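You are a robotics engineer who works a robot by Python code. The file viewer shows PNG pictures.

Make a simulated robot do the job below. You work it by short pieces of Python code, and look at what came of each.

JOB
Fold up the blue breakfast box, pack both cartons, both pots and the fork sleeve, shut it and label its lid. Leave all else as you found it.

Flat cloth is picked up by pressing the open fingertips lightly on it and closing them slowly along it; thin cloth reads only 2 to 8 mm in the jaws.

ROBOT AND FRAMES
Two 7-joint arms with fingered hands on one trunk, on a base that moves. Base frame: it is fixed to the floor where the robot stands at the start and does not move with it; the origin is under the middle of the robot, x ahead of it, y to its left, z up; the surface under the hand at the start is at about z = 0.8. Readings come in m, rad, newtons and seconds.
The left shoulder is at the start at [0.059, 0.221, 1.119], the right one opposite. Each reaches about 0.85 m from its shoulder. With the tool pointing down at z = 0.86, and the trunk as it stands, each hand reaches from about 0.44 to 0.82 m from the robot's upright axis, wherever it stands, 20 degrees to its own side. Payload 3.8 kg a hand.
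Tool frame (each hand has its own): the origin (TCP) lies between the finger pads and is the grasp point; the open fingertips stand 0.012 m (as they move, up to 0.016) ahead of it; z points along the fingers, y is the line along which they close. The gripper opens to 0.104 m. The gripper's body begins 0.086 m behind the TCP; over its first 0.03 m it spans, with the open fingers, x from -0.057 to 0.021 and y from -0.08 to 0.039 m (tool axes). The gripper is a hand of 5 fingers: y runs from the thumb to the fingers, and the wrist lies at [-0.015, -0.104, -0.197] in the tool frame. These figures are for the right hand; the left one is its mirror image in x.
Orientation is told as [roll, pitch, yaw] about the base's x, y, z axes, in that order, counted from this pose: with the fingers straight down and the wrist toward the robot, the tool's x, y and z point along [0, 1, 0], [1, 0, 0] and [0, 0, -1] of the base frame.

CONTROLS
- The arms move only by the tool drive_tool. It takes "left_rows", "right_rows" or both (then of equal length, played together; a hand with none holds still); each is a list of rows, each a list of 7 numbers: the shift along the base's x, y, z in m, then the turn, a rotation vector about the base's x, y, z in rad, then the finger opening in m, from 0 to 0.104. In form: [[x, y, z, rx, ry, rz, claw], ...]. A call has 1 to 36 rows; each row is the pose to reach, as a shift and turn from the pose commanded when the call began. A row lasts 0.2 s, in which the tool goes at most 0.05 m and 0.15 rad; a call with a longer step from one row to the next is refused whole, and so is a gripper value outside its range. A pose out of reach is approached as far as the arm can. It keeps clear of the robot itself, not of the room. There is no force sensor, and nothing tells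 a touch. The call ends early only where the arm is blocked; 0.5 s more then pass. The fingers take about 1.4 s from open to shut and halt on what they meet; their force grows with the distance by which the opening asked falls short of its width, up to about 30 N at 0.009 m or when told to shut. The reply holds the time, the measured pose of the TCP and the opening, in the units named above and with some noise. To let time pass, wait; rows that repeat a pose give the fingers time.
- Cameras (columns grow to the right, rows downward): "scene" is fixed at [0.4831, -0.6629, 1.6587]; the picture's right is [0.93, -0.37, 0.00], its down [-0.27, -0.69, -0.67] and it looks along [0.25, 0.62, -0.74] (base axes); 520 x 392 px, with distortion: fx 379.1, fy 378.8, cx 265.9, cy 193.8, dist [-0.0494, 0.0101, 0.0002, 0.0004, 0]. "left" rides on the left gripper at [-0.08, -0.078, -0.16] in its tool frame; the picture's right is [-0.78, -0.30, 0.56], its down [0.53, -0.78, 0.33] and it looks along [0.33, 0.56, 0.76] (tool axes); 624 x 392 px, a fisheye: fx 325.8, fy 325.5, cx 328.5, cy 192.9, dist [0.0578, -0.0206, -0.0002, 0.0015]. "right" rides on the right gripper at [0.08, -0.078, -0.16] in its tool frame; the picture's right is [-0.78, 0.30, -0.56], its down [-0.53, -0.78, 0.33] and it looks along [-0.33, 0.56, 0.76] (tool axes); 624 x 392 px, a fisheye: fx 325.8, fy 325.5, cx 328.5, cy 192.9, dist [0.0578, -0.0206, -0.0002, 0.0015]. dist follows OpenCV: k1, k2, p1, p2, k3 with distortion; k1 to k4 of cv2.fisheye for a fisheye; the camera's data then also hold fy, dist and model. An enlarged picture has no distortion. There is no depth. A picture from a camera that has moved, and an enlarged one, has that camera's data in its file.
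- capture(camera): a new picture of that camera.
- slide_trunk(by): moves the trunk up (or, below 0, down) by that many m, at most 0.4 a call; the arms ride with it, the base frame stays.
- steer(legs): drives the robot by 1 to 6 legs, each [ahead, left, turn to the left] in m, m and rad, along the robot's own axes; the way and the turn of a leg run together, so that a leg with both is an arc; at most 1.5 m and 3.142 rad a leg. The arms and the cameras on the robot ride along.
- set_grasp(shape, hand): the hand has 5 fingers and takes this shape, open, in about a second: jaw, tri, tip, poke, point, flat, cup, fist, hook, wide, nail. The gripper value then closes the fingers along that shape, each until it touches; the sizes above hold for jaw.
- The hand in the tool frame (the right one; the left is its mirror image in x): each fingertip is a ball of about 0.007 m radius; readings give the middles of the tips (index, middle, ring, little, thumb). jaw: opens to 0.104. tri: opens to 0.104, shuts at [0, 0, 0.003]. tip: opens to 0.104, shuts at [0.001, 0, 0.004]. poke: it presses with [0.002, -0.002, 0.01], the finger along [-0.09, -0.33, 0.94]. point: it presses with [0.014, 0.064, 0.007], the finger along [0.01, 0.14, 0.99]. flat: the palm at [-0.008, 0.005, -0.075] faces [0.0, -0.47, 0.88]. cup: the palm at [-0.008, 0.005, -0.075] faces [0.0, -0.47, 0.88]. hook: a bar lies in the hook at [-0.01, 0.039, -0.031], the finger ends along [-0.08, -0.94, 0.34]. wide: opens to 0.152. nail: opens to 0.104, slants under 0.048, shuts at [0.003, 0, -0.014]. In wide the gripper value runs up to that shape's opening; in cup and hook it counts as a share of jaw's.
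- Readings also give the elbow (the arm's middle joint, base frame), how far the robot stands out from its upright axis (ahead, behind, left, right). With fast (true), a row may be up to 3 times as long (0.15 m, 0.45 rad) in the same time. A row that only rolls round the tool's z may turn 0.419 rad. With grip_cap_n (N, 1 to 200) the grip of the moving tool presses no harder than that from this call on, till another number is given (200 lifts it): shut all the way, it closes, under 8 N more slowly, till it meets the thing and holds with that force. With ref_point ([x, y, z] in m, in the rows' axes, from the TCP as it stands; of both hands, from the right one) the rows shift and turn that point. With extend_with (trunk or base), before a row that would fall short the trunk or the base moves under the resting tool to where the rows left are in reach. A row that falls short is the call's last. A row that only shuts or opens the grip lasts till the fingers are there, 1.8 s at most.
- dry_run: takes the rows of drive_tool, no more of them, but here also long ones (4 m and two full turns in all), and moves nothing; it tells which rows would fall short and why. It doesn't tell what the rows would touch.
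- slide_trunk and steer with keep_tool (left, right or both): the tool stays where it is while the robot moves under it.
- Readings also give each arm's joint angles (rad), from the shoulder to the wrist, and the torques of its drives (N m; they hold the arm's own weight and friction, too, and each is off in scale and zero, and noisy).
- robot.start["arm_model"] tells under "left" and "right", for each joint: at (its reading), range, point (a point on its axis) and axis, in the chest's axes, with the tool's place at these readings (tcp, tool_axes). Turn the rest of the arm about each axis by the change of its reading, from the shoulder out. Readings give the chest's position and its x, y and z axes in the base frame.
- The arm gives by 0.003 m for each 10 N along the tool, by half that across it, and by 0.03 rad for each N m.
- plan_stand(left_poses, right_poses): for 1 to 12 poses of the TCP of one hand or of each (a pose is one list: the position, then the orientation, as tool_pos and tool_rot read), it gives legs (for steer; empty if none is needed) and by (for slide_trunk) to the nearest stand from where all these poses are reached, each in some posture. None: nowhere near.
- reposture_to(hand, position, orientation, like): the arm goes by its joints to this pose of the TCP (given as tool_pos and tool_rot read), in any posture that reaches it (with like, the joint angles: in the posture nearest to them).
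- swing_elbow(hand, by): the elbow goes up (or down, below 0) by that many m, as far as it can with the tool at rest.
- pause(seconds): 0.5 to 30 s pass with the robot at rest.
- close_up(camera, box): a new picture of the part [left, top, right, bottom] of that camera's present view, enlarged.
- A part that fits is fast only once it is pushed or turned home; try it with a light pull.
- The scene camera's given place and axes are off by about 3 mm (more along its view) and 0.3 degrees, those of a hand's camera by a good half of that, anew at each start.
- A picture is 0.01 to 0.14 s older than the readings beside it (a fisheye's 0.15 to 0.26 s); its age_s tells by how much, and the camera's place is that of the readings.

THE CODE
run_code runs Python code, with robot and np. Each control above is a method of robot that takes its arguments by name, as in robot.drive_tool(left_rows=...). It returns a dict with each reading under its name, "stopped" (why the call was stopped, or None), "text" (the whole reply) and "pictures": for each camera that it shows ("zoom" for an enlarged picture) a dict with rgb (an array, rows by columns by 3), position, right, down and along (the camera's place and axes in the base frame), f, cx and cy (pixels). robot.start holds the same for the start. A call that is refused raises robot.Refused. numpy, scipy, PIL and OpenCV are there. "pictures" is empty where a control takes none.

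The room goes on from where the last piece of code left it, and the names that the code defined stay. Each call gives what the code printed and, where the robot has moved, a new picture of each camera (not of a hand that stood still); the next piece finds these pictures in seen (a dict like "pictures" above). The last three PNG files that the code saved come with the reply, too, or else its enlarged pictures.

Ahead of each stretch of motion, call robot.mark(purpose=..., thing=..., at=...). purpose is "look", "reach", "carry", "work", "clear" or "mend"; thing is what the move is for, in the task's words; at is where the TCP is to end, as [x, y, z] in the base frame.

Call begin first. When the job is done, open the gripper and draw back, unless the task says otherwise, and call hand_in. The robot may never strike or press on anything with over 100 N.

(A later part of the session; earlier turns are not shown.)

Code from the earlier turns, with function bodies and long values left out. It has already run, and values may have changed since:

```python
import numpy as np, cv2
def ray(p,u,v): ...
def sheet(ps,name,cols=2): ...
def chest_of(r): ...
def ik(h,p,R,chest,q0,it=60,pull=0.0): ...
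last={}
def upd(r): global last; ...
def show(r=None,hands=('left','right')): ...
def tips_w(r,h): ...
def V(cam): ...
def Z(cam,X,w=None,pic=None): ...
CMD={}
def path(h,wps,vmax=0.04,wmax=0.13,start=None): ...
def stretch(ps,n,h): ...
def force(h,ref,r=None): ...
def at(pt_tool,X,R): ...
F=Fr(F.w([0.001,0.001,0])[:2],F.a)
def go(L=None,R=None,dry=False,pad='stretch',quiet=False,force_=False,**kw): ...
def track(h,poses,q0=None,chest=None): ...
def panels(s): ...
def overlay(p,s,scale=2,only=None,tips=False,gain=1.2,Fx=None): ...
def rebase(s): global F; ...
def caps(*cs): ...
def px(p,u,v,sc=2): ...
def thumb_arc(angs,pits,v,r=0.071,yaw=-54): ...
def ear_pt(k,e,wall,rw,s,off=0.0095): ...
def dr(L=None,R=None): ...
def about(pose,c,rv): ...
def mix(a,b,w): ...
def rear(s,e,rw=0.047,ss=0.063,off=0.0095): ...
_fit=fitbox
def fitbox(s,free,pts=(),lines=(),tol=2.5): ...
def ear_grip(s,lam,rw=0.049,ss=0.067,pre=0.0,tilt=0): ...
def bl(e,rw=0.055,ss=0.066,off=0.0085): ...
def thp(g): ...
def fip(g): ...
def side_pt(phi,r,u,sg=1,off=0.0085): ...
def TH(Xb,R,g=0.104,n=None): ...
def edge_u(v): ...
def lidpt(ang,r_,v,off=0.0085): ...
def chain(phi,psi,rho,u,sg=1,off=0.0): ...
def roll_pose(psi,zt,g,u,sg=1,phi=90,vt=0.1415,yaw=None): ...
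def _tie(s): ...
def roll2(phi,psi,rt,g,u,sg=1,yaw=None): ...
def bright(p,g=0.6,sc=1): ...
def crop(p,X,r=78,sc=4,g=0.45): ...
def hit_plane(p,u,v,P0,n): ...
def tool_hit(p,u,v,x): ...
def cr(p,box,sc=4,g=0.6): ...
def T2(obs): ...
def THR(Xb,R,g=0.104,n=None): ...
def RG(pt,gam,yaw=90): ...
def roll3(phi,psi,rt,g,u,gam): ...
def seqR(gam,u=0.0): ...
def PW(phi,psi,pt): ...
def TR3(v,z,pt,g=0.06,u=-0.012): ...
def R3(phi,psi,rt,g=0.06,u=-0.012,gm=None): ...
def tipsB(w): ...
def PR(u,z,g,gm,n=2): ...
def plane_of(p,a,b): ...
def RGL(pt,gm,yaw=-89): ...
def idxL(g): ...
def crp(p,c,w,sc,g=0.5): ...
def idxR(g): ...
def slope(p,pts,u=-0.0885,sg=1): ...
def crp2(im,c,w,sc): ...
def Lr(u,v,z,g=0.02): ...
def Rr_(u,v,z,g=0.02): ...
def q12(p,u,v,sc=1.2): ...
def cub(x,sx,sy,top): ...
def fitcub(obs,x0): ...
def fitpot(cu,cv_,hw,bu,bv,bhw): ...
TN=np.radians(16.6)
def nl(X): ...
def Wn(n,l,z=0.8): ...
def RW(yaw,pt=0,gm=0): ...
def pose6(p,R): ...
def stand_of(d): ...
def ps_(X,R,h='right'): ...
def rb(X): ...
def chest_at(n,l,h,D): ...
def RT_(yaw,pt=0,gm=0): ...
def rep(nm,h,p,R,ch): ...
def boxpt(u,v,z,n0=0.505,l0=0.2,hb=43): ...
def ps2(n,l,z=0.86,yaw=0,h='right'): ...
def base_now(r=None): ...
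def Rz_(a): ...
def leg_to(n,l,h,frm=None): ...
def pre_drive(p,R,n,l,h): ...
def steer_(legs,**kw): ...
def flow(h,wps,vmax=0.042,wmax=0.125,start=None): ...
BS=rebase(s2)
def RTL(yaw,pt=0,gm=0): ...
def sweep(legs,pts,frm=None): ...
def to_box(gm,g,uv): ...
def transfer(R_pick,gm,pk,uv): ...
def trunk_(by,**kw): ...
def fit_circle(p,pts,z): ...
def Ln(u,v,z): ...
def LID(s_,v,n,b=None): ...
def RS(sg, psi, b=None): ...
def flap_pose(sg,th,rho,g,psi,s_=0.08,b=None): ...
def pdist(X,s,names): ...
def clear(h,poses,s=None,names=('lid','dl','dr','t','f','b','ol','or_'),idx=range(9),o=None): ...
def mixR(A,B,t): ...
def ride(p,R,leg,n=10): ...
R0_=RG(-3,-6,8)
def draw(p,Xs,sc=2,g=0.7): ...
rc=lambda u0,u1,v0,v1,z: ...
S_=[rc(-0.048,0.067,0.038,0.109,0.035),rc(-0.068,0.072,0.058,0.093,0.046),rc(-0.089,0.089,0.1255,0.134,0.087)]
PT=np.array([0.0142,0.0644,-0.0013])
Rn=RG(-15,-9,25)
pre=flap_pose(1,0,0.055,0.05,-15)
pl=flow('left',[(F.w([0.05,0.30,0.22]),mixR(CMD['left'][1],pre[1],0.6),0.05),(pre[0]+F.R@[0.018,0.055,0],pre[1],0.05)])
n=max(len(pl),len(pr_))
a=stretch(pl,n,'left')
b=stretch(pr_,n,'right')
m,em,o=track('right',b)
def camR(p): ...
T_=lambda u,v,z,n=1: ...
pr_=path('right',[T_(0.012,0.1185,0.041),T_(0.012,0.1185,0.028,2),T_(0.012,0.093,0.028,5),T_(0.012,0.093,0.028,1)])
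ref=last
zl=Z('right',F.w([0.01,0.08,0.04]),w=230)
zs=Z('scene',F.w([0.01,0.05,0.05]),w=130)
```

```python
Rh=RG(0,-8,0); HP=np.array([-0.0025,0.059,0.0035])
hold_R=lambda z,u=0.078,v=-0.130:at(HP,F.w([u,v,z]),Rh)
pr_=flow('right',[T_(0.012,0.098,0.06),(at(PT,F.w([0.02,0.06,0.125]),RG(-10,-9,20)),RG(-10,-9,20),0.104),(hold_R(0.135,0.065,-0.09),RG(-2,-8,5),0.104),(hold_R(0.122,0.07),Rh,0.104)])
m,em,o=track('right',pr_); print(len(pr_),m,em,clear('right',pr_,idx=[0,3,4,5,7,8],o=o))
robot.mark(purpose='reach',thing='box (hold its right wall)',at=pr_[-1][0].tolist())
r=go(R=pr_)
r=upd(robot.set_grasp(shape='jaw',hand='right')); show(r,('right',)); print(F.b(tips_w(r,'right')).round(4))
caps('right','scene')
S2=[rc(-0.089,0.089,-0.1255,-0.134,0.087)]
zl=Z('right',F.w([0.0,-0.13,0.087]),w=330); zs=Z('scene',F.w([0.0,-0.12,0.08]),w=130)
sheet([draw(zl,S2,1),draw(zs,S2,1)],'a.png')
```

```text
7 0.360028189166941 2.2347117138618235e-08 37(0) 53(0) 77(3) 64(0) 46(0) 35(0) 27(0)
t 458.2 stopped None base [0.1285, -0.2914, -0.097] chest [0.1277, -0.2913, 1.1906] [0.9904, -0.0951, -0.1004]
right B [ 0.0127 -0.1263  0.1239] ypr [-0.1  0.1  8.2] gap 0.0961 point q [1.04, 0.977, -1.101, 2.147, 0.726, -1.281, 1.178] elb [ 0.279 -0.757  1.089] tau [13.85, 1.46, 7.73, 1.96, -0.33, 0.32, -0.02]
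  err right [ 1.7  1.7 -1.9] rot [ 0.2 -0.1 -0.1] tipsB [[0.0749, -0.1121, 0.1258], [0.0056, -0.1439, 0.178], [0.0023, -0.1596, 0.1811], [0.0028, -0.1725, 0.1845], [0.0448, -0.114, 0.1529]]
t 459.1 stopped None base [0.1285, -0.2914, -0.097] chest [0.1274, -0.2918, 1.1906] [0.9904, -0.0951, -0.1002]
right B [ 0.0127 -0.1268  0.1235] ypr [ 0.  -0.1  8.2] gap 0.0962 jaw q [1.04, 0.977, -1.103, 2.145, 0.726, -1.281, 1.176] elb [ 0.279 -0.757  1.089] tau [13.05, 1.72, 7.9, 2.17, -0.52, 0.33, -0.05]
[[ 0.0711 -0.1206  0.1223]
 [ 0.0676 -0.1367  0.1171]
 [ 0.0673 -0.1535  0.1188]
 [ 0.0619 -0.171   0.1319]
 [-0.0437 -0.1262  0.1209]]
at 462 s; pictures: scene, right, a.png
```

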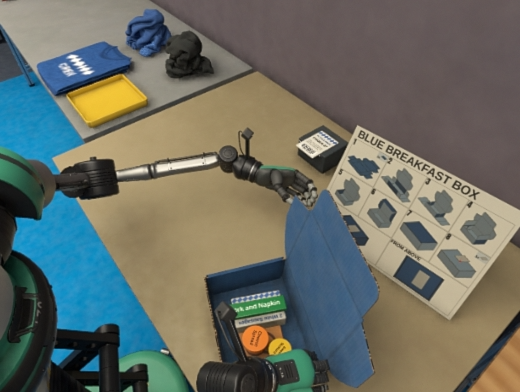

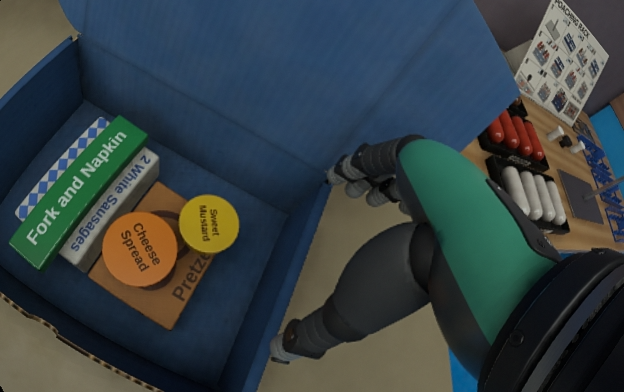

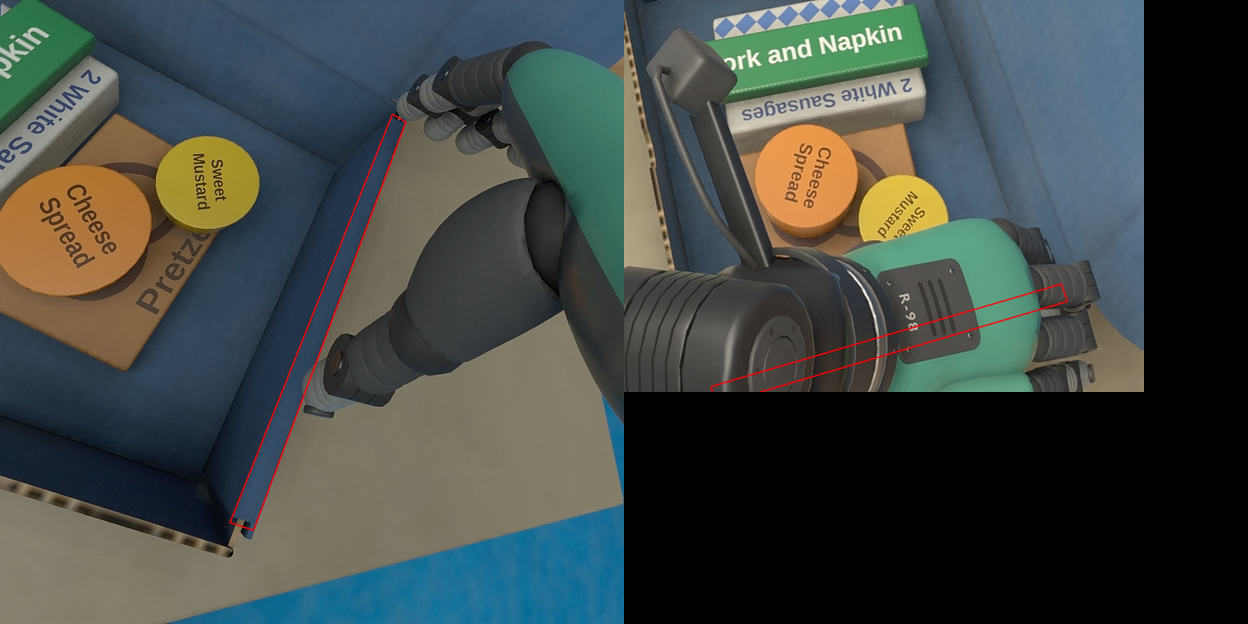

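```python
Rh=RG(1.5,-8,4.5)
tipsR=np.array(last['right_fingertips']); print(tipsR)
ph=at(tipsR[1],F.w([0.074,-0.1315,0.094]),Rh); print(F.b(ph+tipsR@Rh.T).round(4))
TH_=[-10,0,13,26,39,52,65,78,91,104,117,129,140,149,156,161]
G_=[.05,.05,.055,.06,.066,.072,.08,.08,.08,.072,.062,.051,.041,.032,.025,.02]
PS_=[-15,-15,-14,-12,-10,-7,-3,1,5,7,8,8,7,5,4,3]
B_=[14,12,8,5,3,2,2,3,4,5,6,6,6,6,6,6]
def flap_rows(sg,B_=B_,rho=0.055,s_=0.095): return [flap_pose(sg,t,rho,g,ps,s_,b) for t,g,ps,b in zip(TH_,G_,PS_,B_)]
fr=flap_rows(1)
m,em,o=track('left',fr); print(m,em,o[-1][0].round(2))
for x,t,b,oo in zip(fr,TH_,B_,o):
    s=dict(BS); s['lid']=90-s['b']-b; s['dl']=max(t,0)
    print(t,F.b(x[0]).round(3),'thumb',F.b(x[0]+x[1]@thp(x[2])).round(3),'fing-lid',clear('left',[x],s=s,names=('lid','t','dl','b','ol'),idx=[0,1,2,3]),'body',clear('left',[x],s=s,names=('lid','t','dl','b','ol'),idx=[4,5,7,8],o=[oo]))
```

```text
[[ 0.006   0.0584  0.002 ]
 [-0.0107  0.0549  0.0048]
 [-0.0271  0.0546  0.0007]
 [-0.0425  0.0492 -0.0147]
 [ 0.0003 -0.0564  0.0028]]
[[ 0.0761 -0.1151  0.0992]
 [ 0.074  -0.1315  0.094 ]
 [ 0.075  -0.1483  0.0958]
 [ 0.0706 -0.1661  0.1087]
 [-0.0378 -0.1297  0.0946]]
0.7293831216202007 7.819688903332056e-08 [ 0.43  0.33 -0.19  1.52  1.68 -0.87  0.42]
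-10 [0.166 0.184 0.165] thumb [0.137 0.174 0.173] fing-lid 68(1) body 66(5)
0 [0.154 0.187 0.17 ] thumb [0.124 0.176 0.176] fing-lid 60(1) body 72(5)
13 [0.138 0.187 0.175] thumb [0.106 0.177 0.18 ] fing-lid 68(1) body 72(5)
26 [0.124 0.184 0.178] thumb [0.088 0.175 0.181] fing-lid 72(0) body 75(5)
39 [0.112 0.178 0.179] thumb [0.073 0.169 0.181] fing-lid 70(0) body 79(5)
52 [0.104 0.169 0.179] thumb [0.062 0.162 0.181] fing-lid 60(0) body 84(5)
65 [0.1   0.157 0.18 ] thumb [0.054 0.152 0.182] fing-lid 50(0) body 91(5)
78 [0.096 0.142 0.18 ] thumb [0.05  0.141 0.183] fing-lid 37(0) body 98(5)
91 [0.095 0.127 0.18 ] thumb [0.048 0.129 0.184] fing-lid 30(0) body 96(4)
104 [0.092 0.113 0.18 ] thumb [0.05  0.116 0.184] fing-lid 22(0) body 85(4)
117 [0.092 0.101 0.181] thumb [0.054 0.104 0.185] fing-lid 14(0) body 75(4)
129 [0.091 0.091 0.181] thumb [0.059 0.093 0.184] fing-lid 8(0) body 67(4)
140 [0.092 0.083 0.181] thumb [0.065 0.085 0.184] fing-lid 5(0) body 60(4)
149 [0.094 0.079 0.18 ] thumb [0.071 0.079 0.183] fing-lid 2(1) body 56(4)
156 [0.096 0.075 0.18 ] thumb [0.077 0.075 0.183] fing-lid 0(1) body 52(4)
161 [0.098 0.073 0.18 ] thumb [0.081 0.072 0.182] fing-lid -1(1) body 50(4)
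at 462 s; pictures: none, as the robot has not moved
```

```python
ref=last
up=np.array([0,0,1.0])
pr_=path('right',[(ph+0.006*up,Rh,0.104,2),(ph-0.009*up,Rh,0.104,3)])
pl=path('left',[(fr[0][0],fr[0][1],fr[0][2],5)])
robot.mark(purpose='reach',thing='left dust flap (right hand holds the box)',at=pl[-1][0].tolist())
r=go(L=pl,R=pr_); print(force('right',ref))
caps('right','left')
sheet([overlay(V('right'),BS,1),overlay(V('left'),BS,1)],'a.png')
```

```text
t 464.7 stopped None base [0.1285, -0.2914, -0.097] chest [0.1263, -0.2924, 1.1895] [0.9906, -0.0952, -0.0987]
left B [0.1659 0.1845 0.1654] ypr [ 15.6 -13.6 -86. ] gap 0.05 jaw q [0.585, 0.707, -0.475, 1.414, 1.874, -0.504, 0.621] elb [0.336 0.089 0.995] tau [9.67, 2.66, 6.29, 4.35, 0.31, 0.41, -0.29]
right B [ 0.0195 -0.1256  0.0962] ypr [4.4 2.6 8.1] gap 0.1011 jaw q [0.981, 0.984, -1.131, 2.105, 0.651, -1.141, 1.117] elb [ 0.274 -0.759  1.078] tau [7.83, 2.19, 3.49, 0.51, 0.11, -0.23, -0.07]
  err left [-0.   0.1  0.2] rot [0.3 0.1 0. ] tipsB [[0.1984, 0.1884, 0.1633], [0.1947, 0.1882, 0.1469], [0.1901, 0.1926, 0.1306], [0.1854, 0.2054, 0.1175], [0.1356, 0.1733, 0.1739]]
  err right [1.2 0.4 6.4] rot [ 0.2 -1.1 -0.1] tipsB [[0.0772, -0.1148, 0.0977], [0.0781, -0.1317, 0.0935], [0.0811, -0.1476, 0.0944], [0.0786, -0.1665, 0.112], [-0.0401, -0.1309, 0.0926]]
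[-1.7 -1.4 11.8]
at 465 s; pictures: scene, right, left, a.png
```

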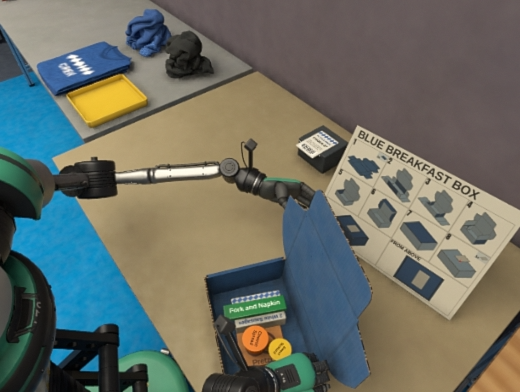

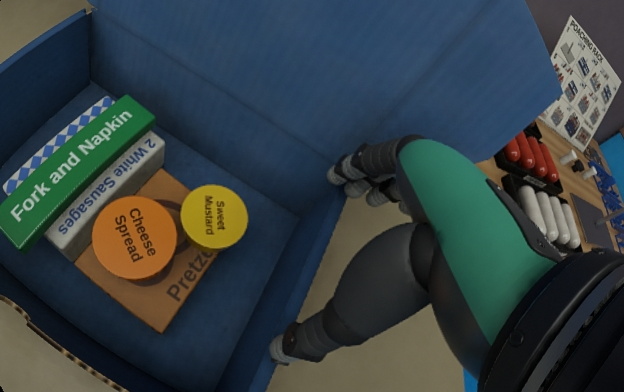

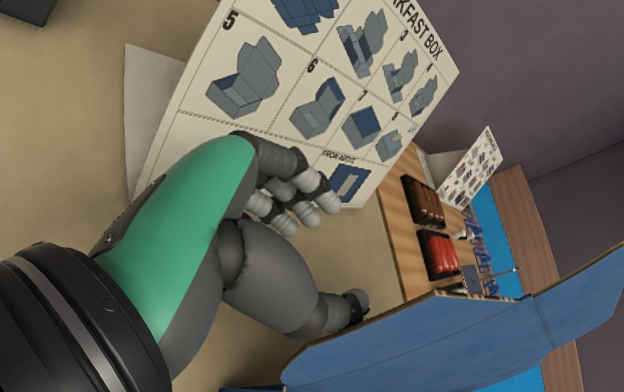

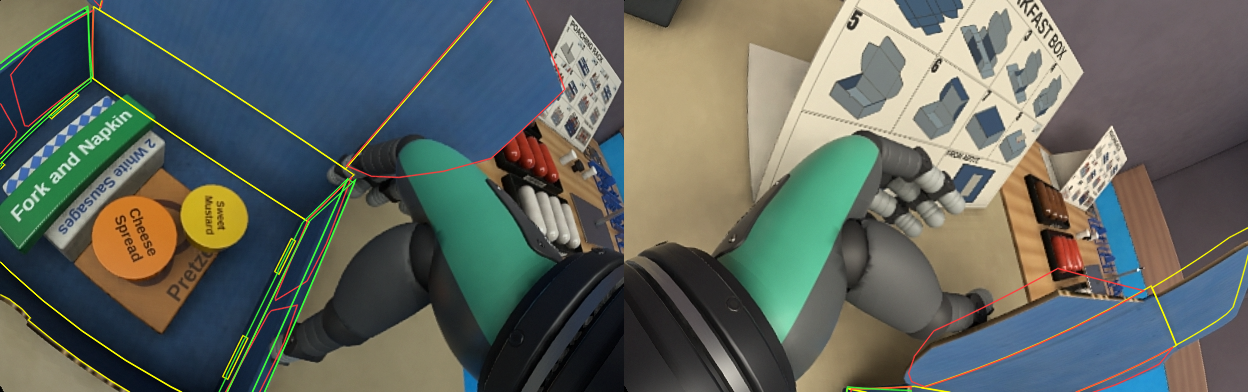

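```python
robot.mark(purpose='work',thing='left dust flap',at=fr[8][0].tolist())
r=go(L=fr[1:9]); print(force('right',ref), F.b(tips_w(r,'right')).round(4).tolist())
caps()
s=dict(BS); s['lid']=90-s['b']-4; s['dl']=91
sheet([overlay(V('right'),s,1),overlay(V('left'),s,1),overlay(Z('scene',F.w([0.05,0.05,0.15]),w=200),s,1)],'a.png')
```

```text
t 466.8 stopped None base [0.1285, -0.2914, -0.097] chest [0.1282, -0.2924, 1.1886] [0.9904, -0.0951, -0.1007]
left B [0.0961 0.1282 0.1819] ypr [ -5.1  -4.1 -90.4] gap 0.0792 jaw q [0.497, 0.585, -0.337, 1.435, 2.094, -0.838, 0.218] elb [0.323 0.063 0.969] tau [8.86, 2.31, 4.74, 5.08, 0.52, -0.23, -0.3]
  err left [1.2 1.5 1.9] rot [-0.1  0.1 -0.1] tipsB [[0.1417, 0.1196, 0.186], [0.1414, 0.1207, 0.1679], [0.1409, 0.1243, 0.1516], [0.1416, 0.1384, 0.1357], [0.0456, 0.1305, 0.1853]]
[-3.5 -2.2 10.2] [[0.0774, -0.1155, 0.0929], [0.0791, -0.1316, 0.0888], [0.0813, -0.1483, 0.0897], [0.0793, -0.1671, 0.1076], [-0.039, -0.1301, 0.0918]]
at 469 s; pictures: scene, right, left, a.png
```

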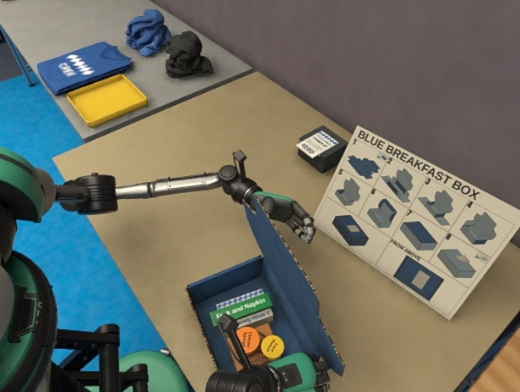

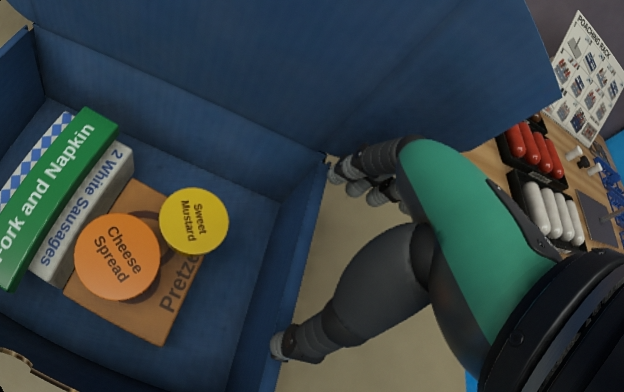

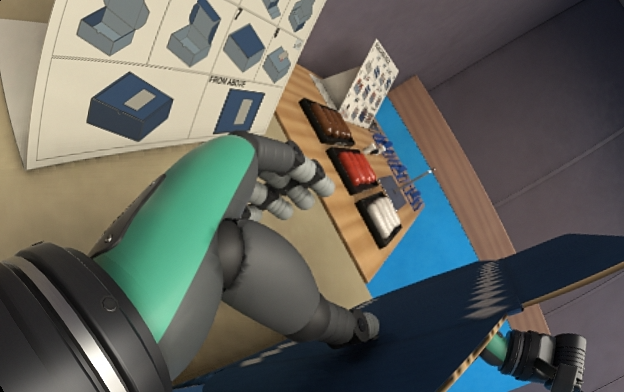

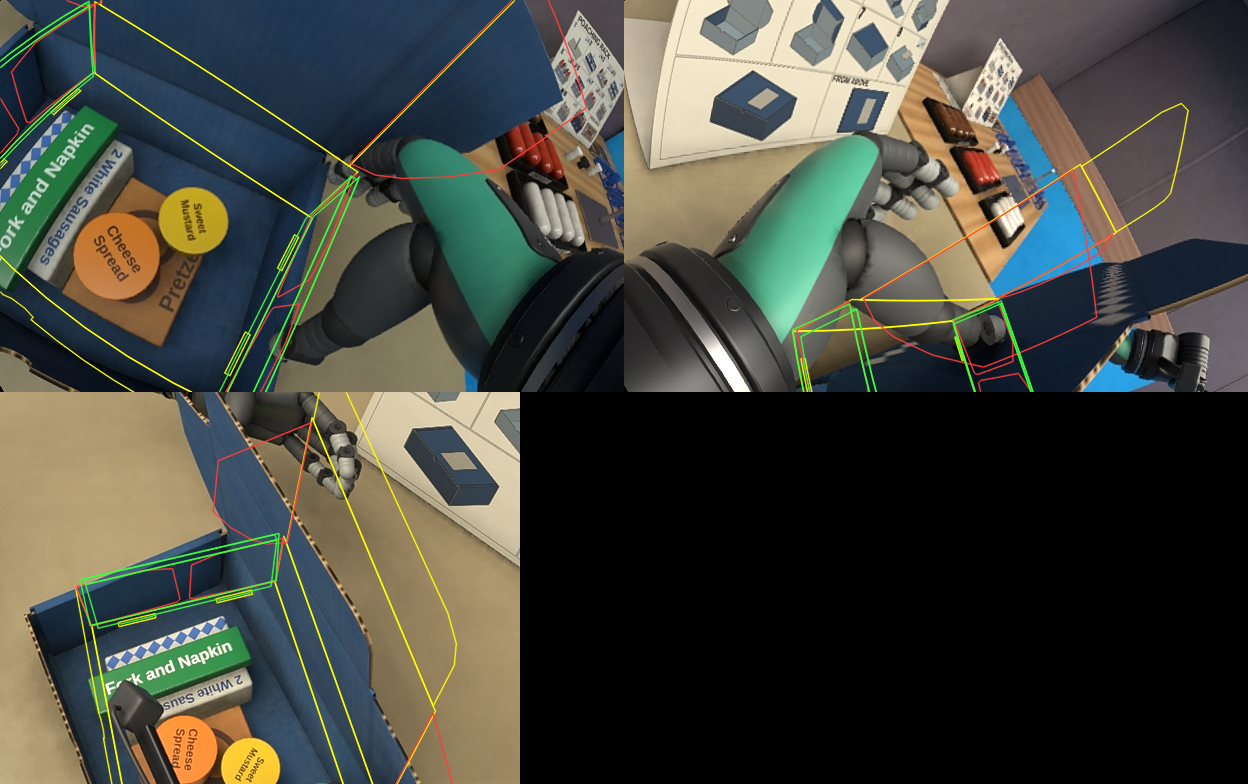

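```python
zs=Z('scene',F.w([0.0,0.03,0.12]),w=230); pR=V('right'); pL=V('left')
sheet([bright(zs,0.7,2)],'a.png',cols=1); sheet([bright(pR,0.6,2)],'b.png',cols=1); sheet([bright(pL,0.6,2)],'c.png',cols=1)
```

```text
at 471 s; pictures: a.png, b.png, c.png
```

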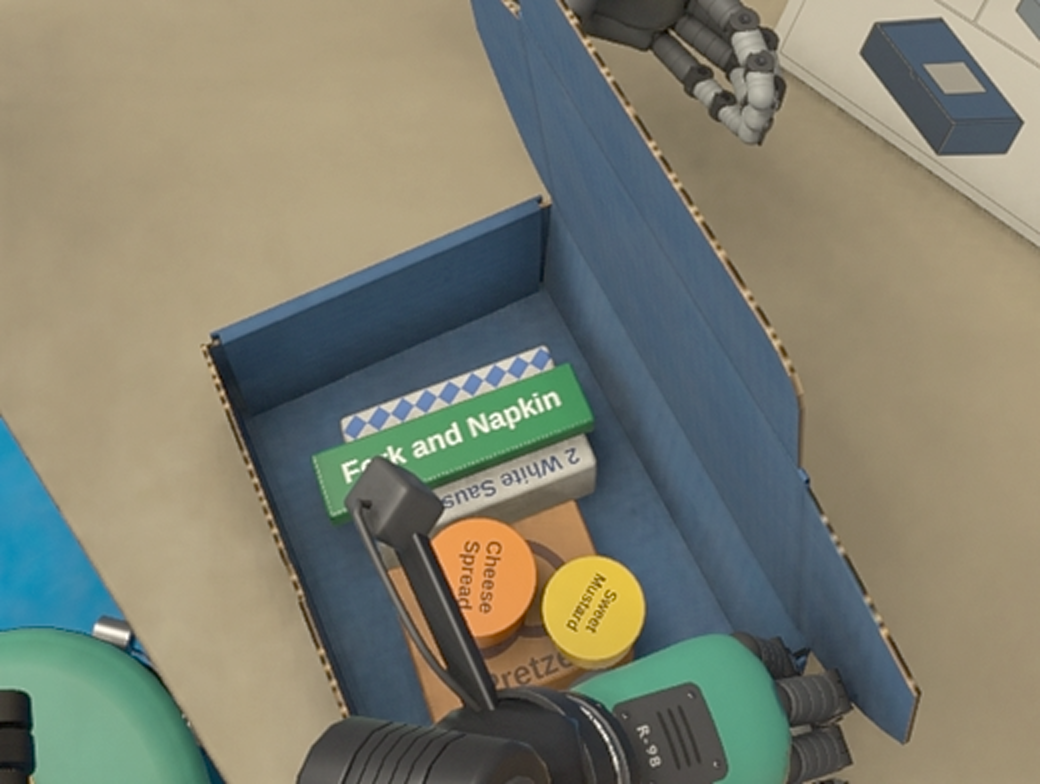

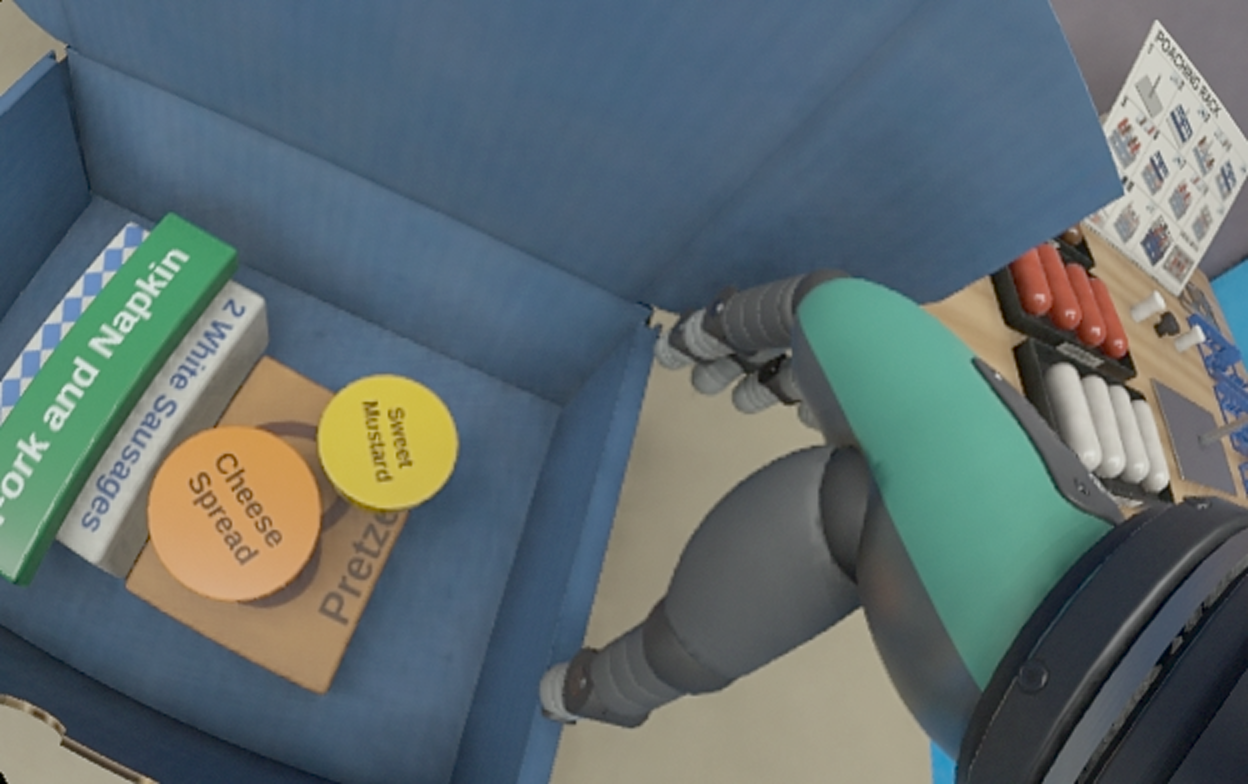

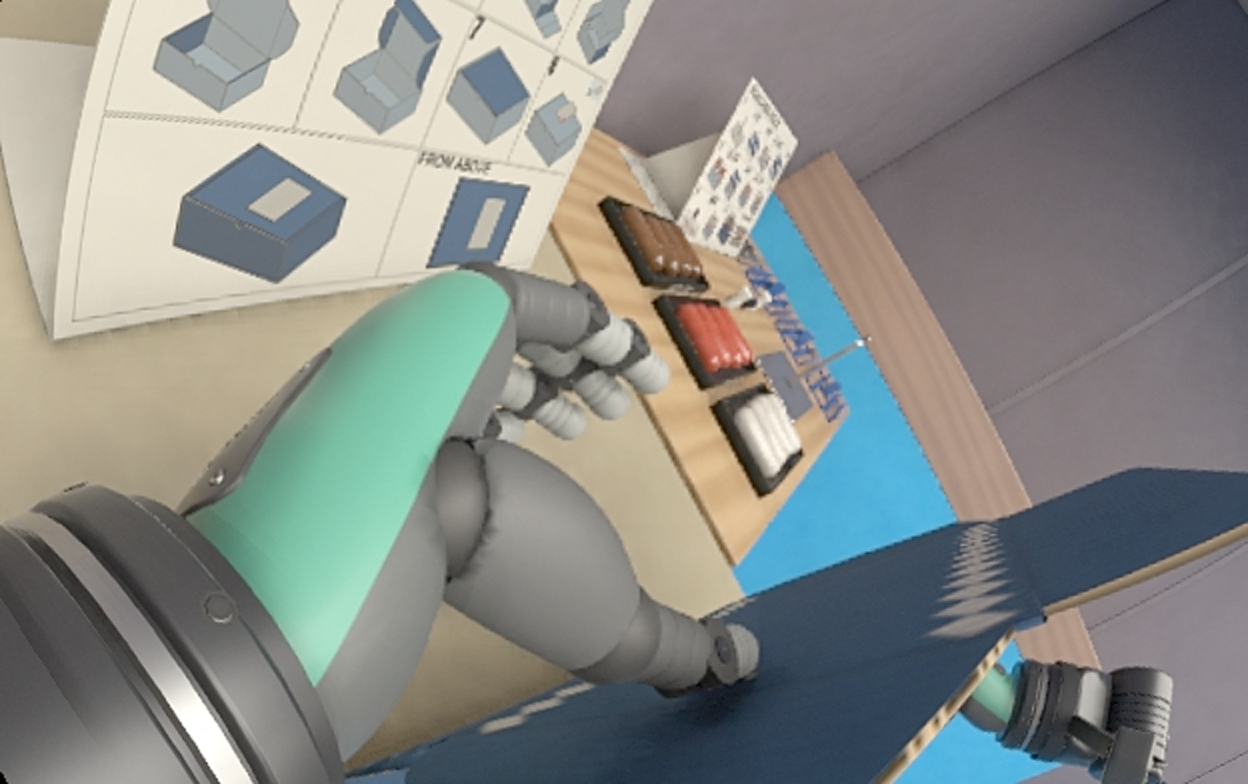

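```python
h2=lambda x:(x+.5)/2-.5
pts=[(zs,h2(212),h2(336),'sl',0,0.089),(zs,h2(540),h2(198),'sl',0,-0.089),(zs,h2(918),h2(690),'dr',0.148,-0.075),(zs,h2(905),h2(742),'dr',0.078,-0.075),(zs,h2(806),h2(478),'lid',0.18,-0.1225),
(pR,h2(1123),h2(194),'dr',0.078,-0.075),(pR,h2(52),h2(52),'sl',0,-0.089),(pR,h2(660),h2(322),'b',0.084,-0.1305),(pL,h2(1043),h2(612),'lid',0.18,0.1225),(pL,h2(962),h2(521),'lid',0.18,-0.1225)]
s=dict(BS); s.update(yaw=9,du=-0.02,lid=5)
s=_fit(s,['du','dv','yaw','lid','dr'],pts,())
P=panels(s); print([round(np.linalg.norm(np.cross(F.w((P[k][0]@[a,b,0,1])[:3])-p['position'],ray(p,u,v)))*1000,1) for p,u,v,k,a,b in pts])
s['dl']=12
sheet([overlay(pR,s,1),overlay(pL,s,1),overlay(zs,s,1)],'a.png')
```

```text
{'du': np.float64(-0.025), 'dv': np.float64(0.0013), 'yaw': np.float64(10.5), 'lid': np.float64(8.9), 'dr': np.float64(-6.1)} rms mm 12.35
[np.float64(3.8), np.float64(2.7), np.float64(5.6), np.float64(4.9), np.float64(3.3), np.float64(61.7), np.float64(1.6), np.float64(3.0), np.float64(1.8), np.float64(25.9)]
at 471 s; pictures: a.png
```

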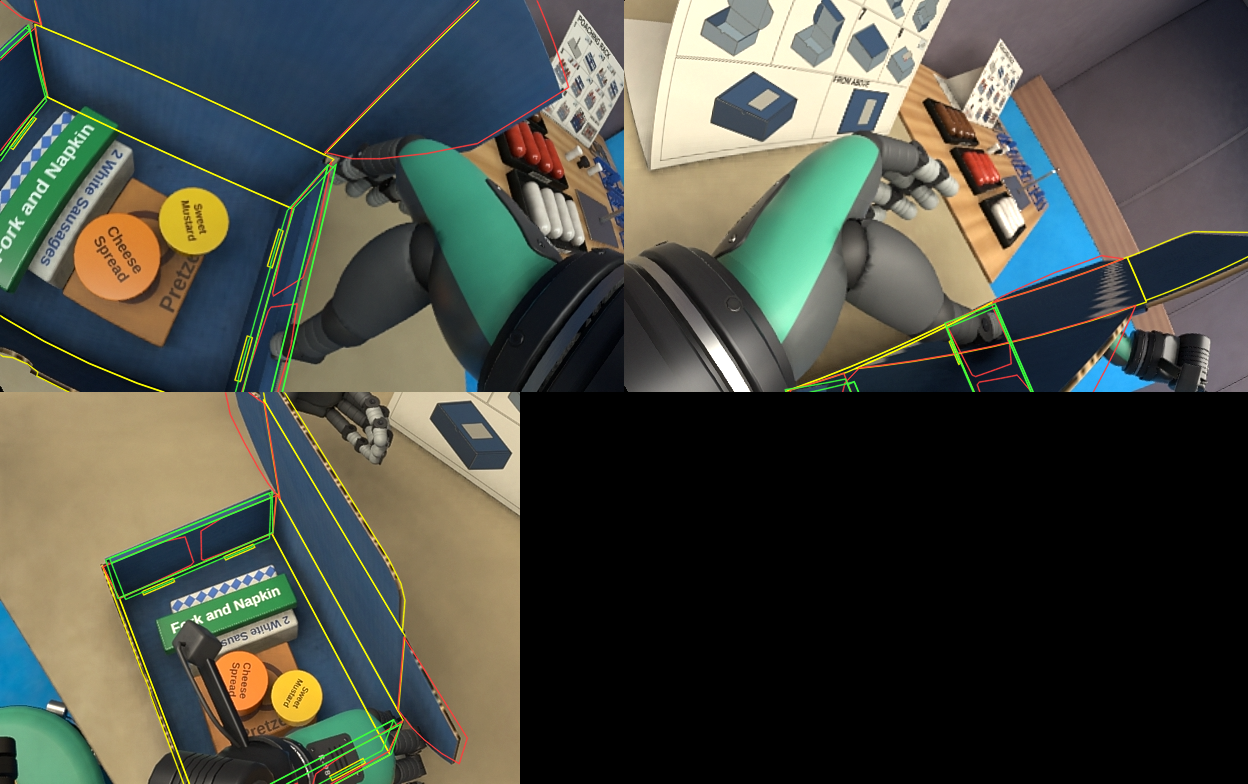

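```python
pts[5]=(pR,h2(1123),h2(194),'dr',0.148,-0.075); pts=pts[:9]
lines=[(pL,h2(885),h2(778),'dl',(0.175,0),(0.148,0.075)),(pL,h2(950),h2(705),'dl',(0.175,0),(0.148,0.075))]
s=_fit(s,['du','dv','yaw','lid','dr','dl'],pts,lines)
P=panels(s); print([round(float(np.linalg.norm(np.cross(F.w((P[k][0]@[a,b,0,1])[:3])-p['position'],ray(p,u,v)))*1000),1) for p,u,v,k,a,b in pts])
sheet([overlay(pR,s,1),overlay(pL,s,1),overlay(zs,s,1)],'a.png'); s1=s
print(nl(F.w([s['du'],s['dv'],0])), np.degrees(F.a-TN)+s['yaw'])
```

```text
{'du': np.float64(-0.0254), 'dv': np.float64(0.0032), 'yaw': np.float64(10.7), 'lid': np.float64(9.0), 'dr': np.float64(-2.2), 'dl': np.float64(1.0)} rms mm 1.53
[4.0, 2.8, 1.4, 1.0, 1.6, 4.9, 2.6, 2.6, 1.0]
[ 0.45272682 -0.48815183] -12.274410546795112
at 471 s; pictures: a.png
```

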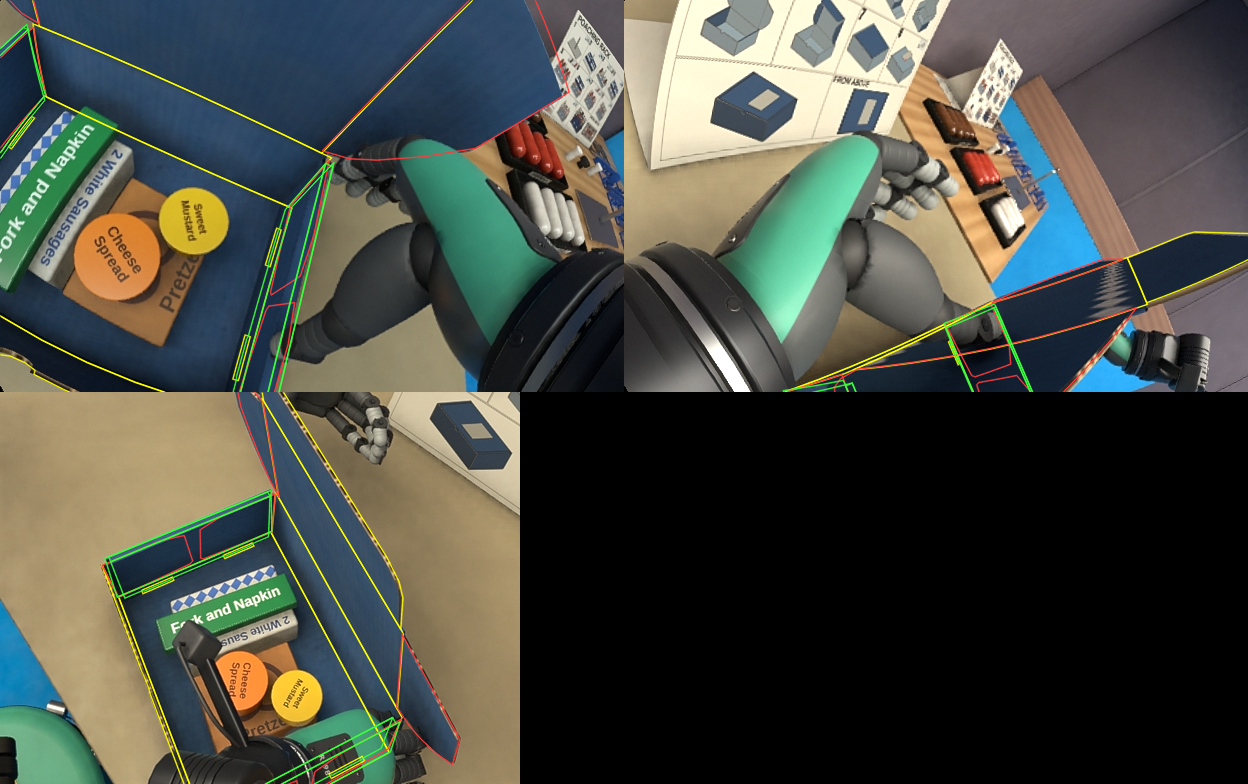

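```python
Fold=F; BS=rebase(s1); print(nl(F.c if len(F.c)==3 else np.r_[F.c,0]),np.degrees(F.a-TN))
ch=chest_of(last); show()
def lidax(b):
    b=np.radians(b); return np.array([np.sin(b),0,np.cos(b)]),np.array([-np.cos(b),0,np.sin(b)])
def pinch_pose(sg,th,b,lam,dl,g,s_=0.13,rho=0.048,lead=0.,back=0.):
    s,n=lidax(b); v=np.array([0,sg,0.]); t=np.radians(th); X=LID(s_,sg*0.1215,0,b)+rho*(v*np.cos(t)+n*np.sin(t))
    t=np.radians(th+lead); r_=v*np.cos(t)+n*np.sin(t); m=v*np.sin(t)-n*np.cos(t); l=np.radians(lam); d=np.radians(dl)
    w=r_*np.cos(l)+s*np.sin(l)          # toward the wrist
    w2=w*np.cos(d)+m*np.sin(d); m2=m*np.cos(d)-w*np.sin(d)   # dl>0: hand lags (leans outward)
    z=-w2; y=m2; R=F.R@np.array([np.cross(y,z),y,z]).T
    return (F.w(X)-R@np.array([0,0,0.003+back]),R,g)
HP2=np.array([[0.006,0.007,0.004],[-0.028,0.008,0],[-0.042,0.01,-0.012],[-0.05,0.035,-0.05],[0.012,0.045,-0.05],[-0.04,-0.02,-0.11],[0,-0.008,0.003],[0,-0.038,-0.04],[0,-0.042,-0.08],[0.08,-0.078,-0.16],[-0.015,-0.104,-0.197]])
HR2=np.array([.007,.007,.007,.011,.011,.022,.007,.013,.024,.028,.05])
def clr(h,pose,s,names,idx=range(11)):
    p,R,g=pose; H=HP2.copy(); H[:3,1]+=g/2; H[3:5,1]+=g/6; H[6,1]-=g/2; H[7,1]-=g/5
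    if h=='left': H[:,0]*=-1
    return min((round((pdist(p+R@H[i],s,names)-HR2[i])*1000),i) for i in idx)
def st(b,th=0,t=0): s=dict(BS); s.update(lid=90-BS['b']-b,dl=th,dr=th,t=t); return s
seq=[(0,-5,0),(25,-5,-8),(50,-5,8),(75,-5,24),(102,-5,36),(102,-20,36),(102,-35,36),(102,-48,36)]
for lam in (40,52):
  for h,sg,q0 in (('left',1,[0.9,0.8,-0.5,1.6,1.6,-1.0,0.3]),('right',-1,[0.9,0.8,-0.5,1.6,1.6,-1.0,0.3])):
    ps=[pinch_pose(sg,th,b,lam,dl,0.0) for th,b,dl in seq]
    q,e,P=ik(h,ps[0][0],ps[0][1],ch,q0,pull=0.3)
    print(lam,h)
    for x,(th,b,dl) in zip(ps,seq):
        q,e,P=ik(h,x[0],x[1],ch,q,pull=0.1)
        print('  ',th,b,q.round(2),round(e,4),'wr',F.b(P[5]).round(2),'el',F.b(P[3]).round(2),'tuck',clr(h,x,st(b,th,68),('t',)),'box',clr(h,x,st(b,th,68),('ol','or_','sl','sr','f','lid')))
```

```text
[ 0.45272682 -0.48815183] -12.27441054679511
t 466.8 stopped None base [0.1285, -0.2914, -0.097] chest [0.1282, -0.2924, 1.1886] [0.9904, -0.0951, -0.1007]
left B [0.1425 0.1004 0.1819] ypr [-15.7  -4.1 -90.4] gap 0.0792 jaw q [0.497, 0.585, -0.337, 1.435, 2.094, -0.838, 0.218] elb [0.323 0.063 0.969] tau [8.86, 2.31, 4.74, 5.08, 0.52, -0.23, -0.3]
right B [ 0.0203 -0.1357  0.0932] ypr [-6.1  0.9  7.8] gap 0.0911 jaw q [0.993, 0.976, -1.129, 2.091, 0.691, -1.161, 1.096] elb [ 0.276 -0.754  1.08 ] tau [9.03, 1.3, 4.79, 0.72, -0.35, 0.1, -0.12]
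40 left
   0 -5 [ 0.32  1.29 -0.32  2.17  1.17 -0.56  1.17] 0.0 wr [-0.03  0.33  0.32] el [-0.27  0.56  0.3 ] tuck (58, 0) box (36, 0)
   25 -5 [ 0.08  0.86 -0.25  2.49  0.07 -1.14  1.86] 0.0007 wr [-0.13  0.25  0.3 ] el [-0.3   0.5   0.19] tuck (58, 0) box (37, 0)
   50 -5 [ 0.2   0.6  -0.37  2.49 -0.06 -1.49  1.92] 0.0107 wr [-0.13  0.2   0.32] el [-0.29  0.43  0.14] tuck (49, 7) box (35, 0)
   75 -5 [ 0.2   0.33 -0.45  2.49 -0.29 -1.67  2.02] 0.0041 wr [-0.15  0.17  0.33] el [-0.3   0.36  0.11] tuck (38, 7) box (34, 0)
   102 -5 [ 0.16  0.01 -0.56  2.39 -0.71 -1.72  2.16] 0.0 wr [-0.16  0.11  0.33] el [-0.32  0.27  0.09] tuck (29, 8) box (34, 0)
   102 -20 [-0.15  0.12 -0.66  2.43 -1.01 -1.33  2.44] 0.0 wr [-0.21  0.11  0.25] el [-0.41  0.32  0.1 ] tuck (29, 8) box (34, 0)
   102 -35 [-0.32  0.24 -0.7   2.3  -1.42 -1.1   2.91] 0.0 wr [-0.24  0.11  0.17] el [-0.45  0.36  0.11] tuck (29, 8) box (24, 3)
   102 -48 [-0.46  0.37 -0.58  2.19 -1.54 -1.09  2.98] 0.1403 wr [-0.26  0.15  0.09] el [-0.47  0.4   0.14] tuck (29, 8) box (3, 2)
40 right
   0 -5 [ 0.69  0.86 -0.43  1.7   1.6  -0.95  0.39] 0.0 wr [-0.03 -0.33  0.32] el [-0.34 -0.38  0.23] tuck (58, 0) box (36, 0)
   25 -5 [ 0.33  0.95 -0.32  2.19  0.6  -0.76  1.47] 0.0 wr [-0.13 -0.25  0.3 ] el [-0.41 -0.39  0.22] tuck (58, 0) box (37, 0)
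   50 -5 [ 0.32  0.8  -0.29  2.3   0.44 -1.11  1.72] 0.0 wr [-0.14 -0.21  0.32] el [-0.4  -0.36  0.19] tuck (49, 7) box (35, 0)
   75 -5 [ 0.32  0.61 -0.32  2.36  0.28 -1.37  1.93] 0.0 wr [-0.15 -0.17  0.33] el [-0.39 -0.32  0.15] tuck (38, 7) box (34, 0)
   102 -5 [ 0.31  0.33 -0.43  2.36 -0.11 -1.58  2.14] 0.0 wr [-0.16 -0.11  0.33] el [-0.37 -0.24  0.12] tuck (29, 8) box (34, 0)
   102 -20 [-0.09  0.34 -0.4   2.45 -0.41 -1.09  2.25] 0.0 wr [-0.21 -0.11  0.25] el [-0.48 -0.23  0.11] tuck (29, 8) box (34, 0)
   102 -35 [-0.43  0.13 -0.3   2.35 -0.82 -0.46  2.45] 0.0 wr [-0.24 -0.11  0.17] el [-0.57 -0.15  0.12] tuck (29, 8) box (25, 3)
   102 -48 [-0.56 -0.34 -0.07  2.14 -0.79  0.25  2.2 ] 0.0 wr [-0.25 -0.11  0.09] el [-0.56 -0.02  0.15] tuck (29, 8) box (2, 2)
52 left
   0 -5 [ 0.56  1.25 -0.47  2.21  1.02 -0.84  1.23] 0.0 wr [-0.03  0.3   0.35] el [-0.25  0.55  0.3 ] tuck (59, 0) box (35, 0)
   25 -5 [ 0.46  1.02 -0.54  2.48  0.2  -1.39  1.89] 0.0 wr [-0.12  0.22  0.33] el [-0.24  0.51  0.24] tuck (52, 8) box (36, 0)
   50 -5 [ 0.54  0.77 -0.57  2.46  0.2  -1.76  2.04] 0.0 wr [-0.12  0.19  0.36] el [-0.22  0.46  0.2 ] tuck (37, 8) box (35, 0)
   75 -5 [ 0.53  0.53 -0.55  2.43  0.11 -1.97  2.23] 0.0 wr [-0.12  0.16  0.37] el [-0.21  0.4   0.16] tuck (25, 8) box (34, 0)
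   102 -5 [ 0.91  0.7  -0.96  2.36  0.37 -1.99  2.98] 0.0126 wr [-0.12  0.12  0.36] el [-0.15  0.43  0.23] tuck (14, 8) box (33, 0)
   102 -20 [ 0.39  0.51 -0.87  2.47 -0.43 -1.9   2.72] 0.0 wr [-0.19  0.11  0.3 ] el [-0.25  0.39  0.14] tuck (14, 8) box (33, 0)
   102 -35 [-0.01  0.48 -0.88  2.42 -0.98 -1.51  2.83] 0.0 wr [-0.24  0.11  0.21] el [-0.35  0.4   0.11] tuck (14, 8) box (29, 3)
   102 -48 [-0.72 -0.28 -0.42  2.28 -1.77 -0.47  2.96] 0.0373 wr [-0.25  0.13  0.14] el [-0.56  0.23  0.18] tuck (14, 8) box (4, 2)
52 right
   0 -5 [ 0.82  0.92 -0.57  1.77  1.42 -0.98  0.52] 0.0 wr [-0.03 -0.3   0.35] el [-0.34 -0.39  0.26] tuck (59, 0) box (35, 0)
   25 -5 [ 0.58  1.02 -0.53  2.2   0.57 -0.96  1.5 ] 0.0 wr [-0.12 -0.22  0.33] el [-0.38 -0.4   0.25] tuck (52, 8) box (36, 0)
   50 -5 [ 0.63  0.89 -0.53  2.26  0.54 -1.34  1.76] 0.0 wr [-0.12 -0.19  0.36] el [-0.36 -0.38  0.23] tuck (37, 8) box (35, 0)
   75 -5 [ 0.65  0.76 -0.53  2.27  0.52 -1.57  2.06] 0.0 wr [-0.12 -0.16  0.37] el [-0.34 -0.36  0.21] tuck (25, 8) box (34, 0)
   102 -5 [ 0.62  0.54 -0.57  2.28  0.29 -1.79  2.38] 0.0 wr [-0.13 -0.11  0.36] el [-0.32 -0.31  0.17] tuck (14, 8) box (33, 0)
   102 -20 [ 0.21  0.59 -0.51  2.46 -0.08 -1.44  2.41] 0.0 wr [-0.19 -0.11  0.3 ] el [-0.41 -0.3   0.14] tuck (14, 8) box (33, 0)
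   102 -35 [-0.23  0.49 -0.42  2.45 -0.52 -0.92  2.5 ] 0.0 wr [-0.24 -0.11  0.21] el [-0.52 -0.26  0.13] tuck (14, 8) box (29, 3)
   102 -48 [-0.52  0.1  -0.25  2.29 -0.96 -0.3   2.62] 0.0 wr [-0.26 -0.11  0.14] el [-0.59 -0.14  0.13] tuck (14, 8) box (3, 2)
at 471 s; pictures: none, as the robot has not moved
```

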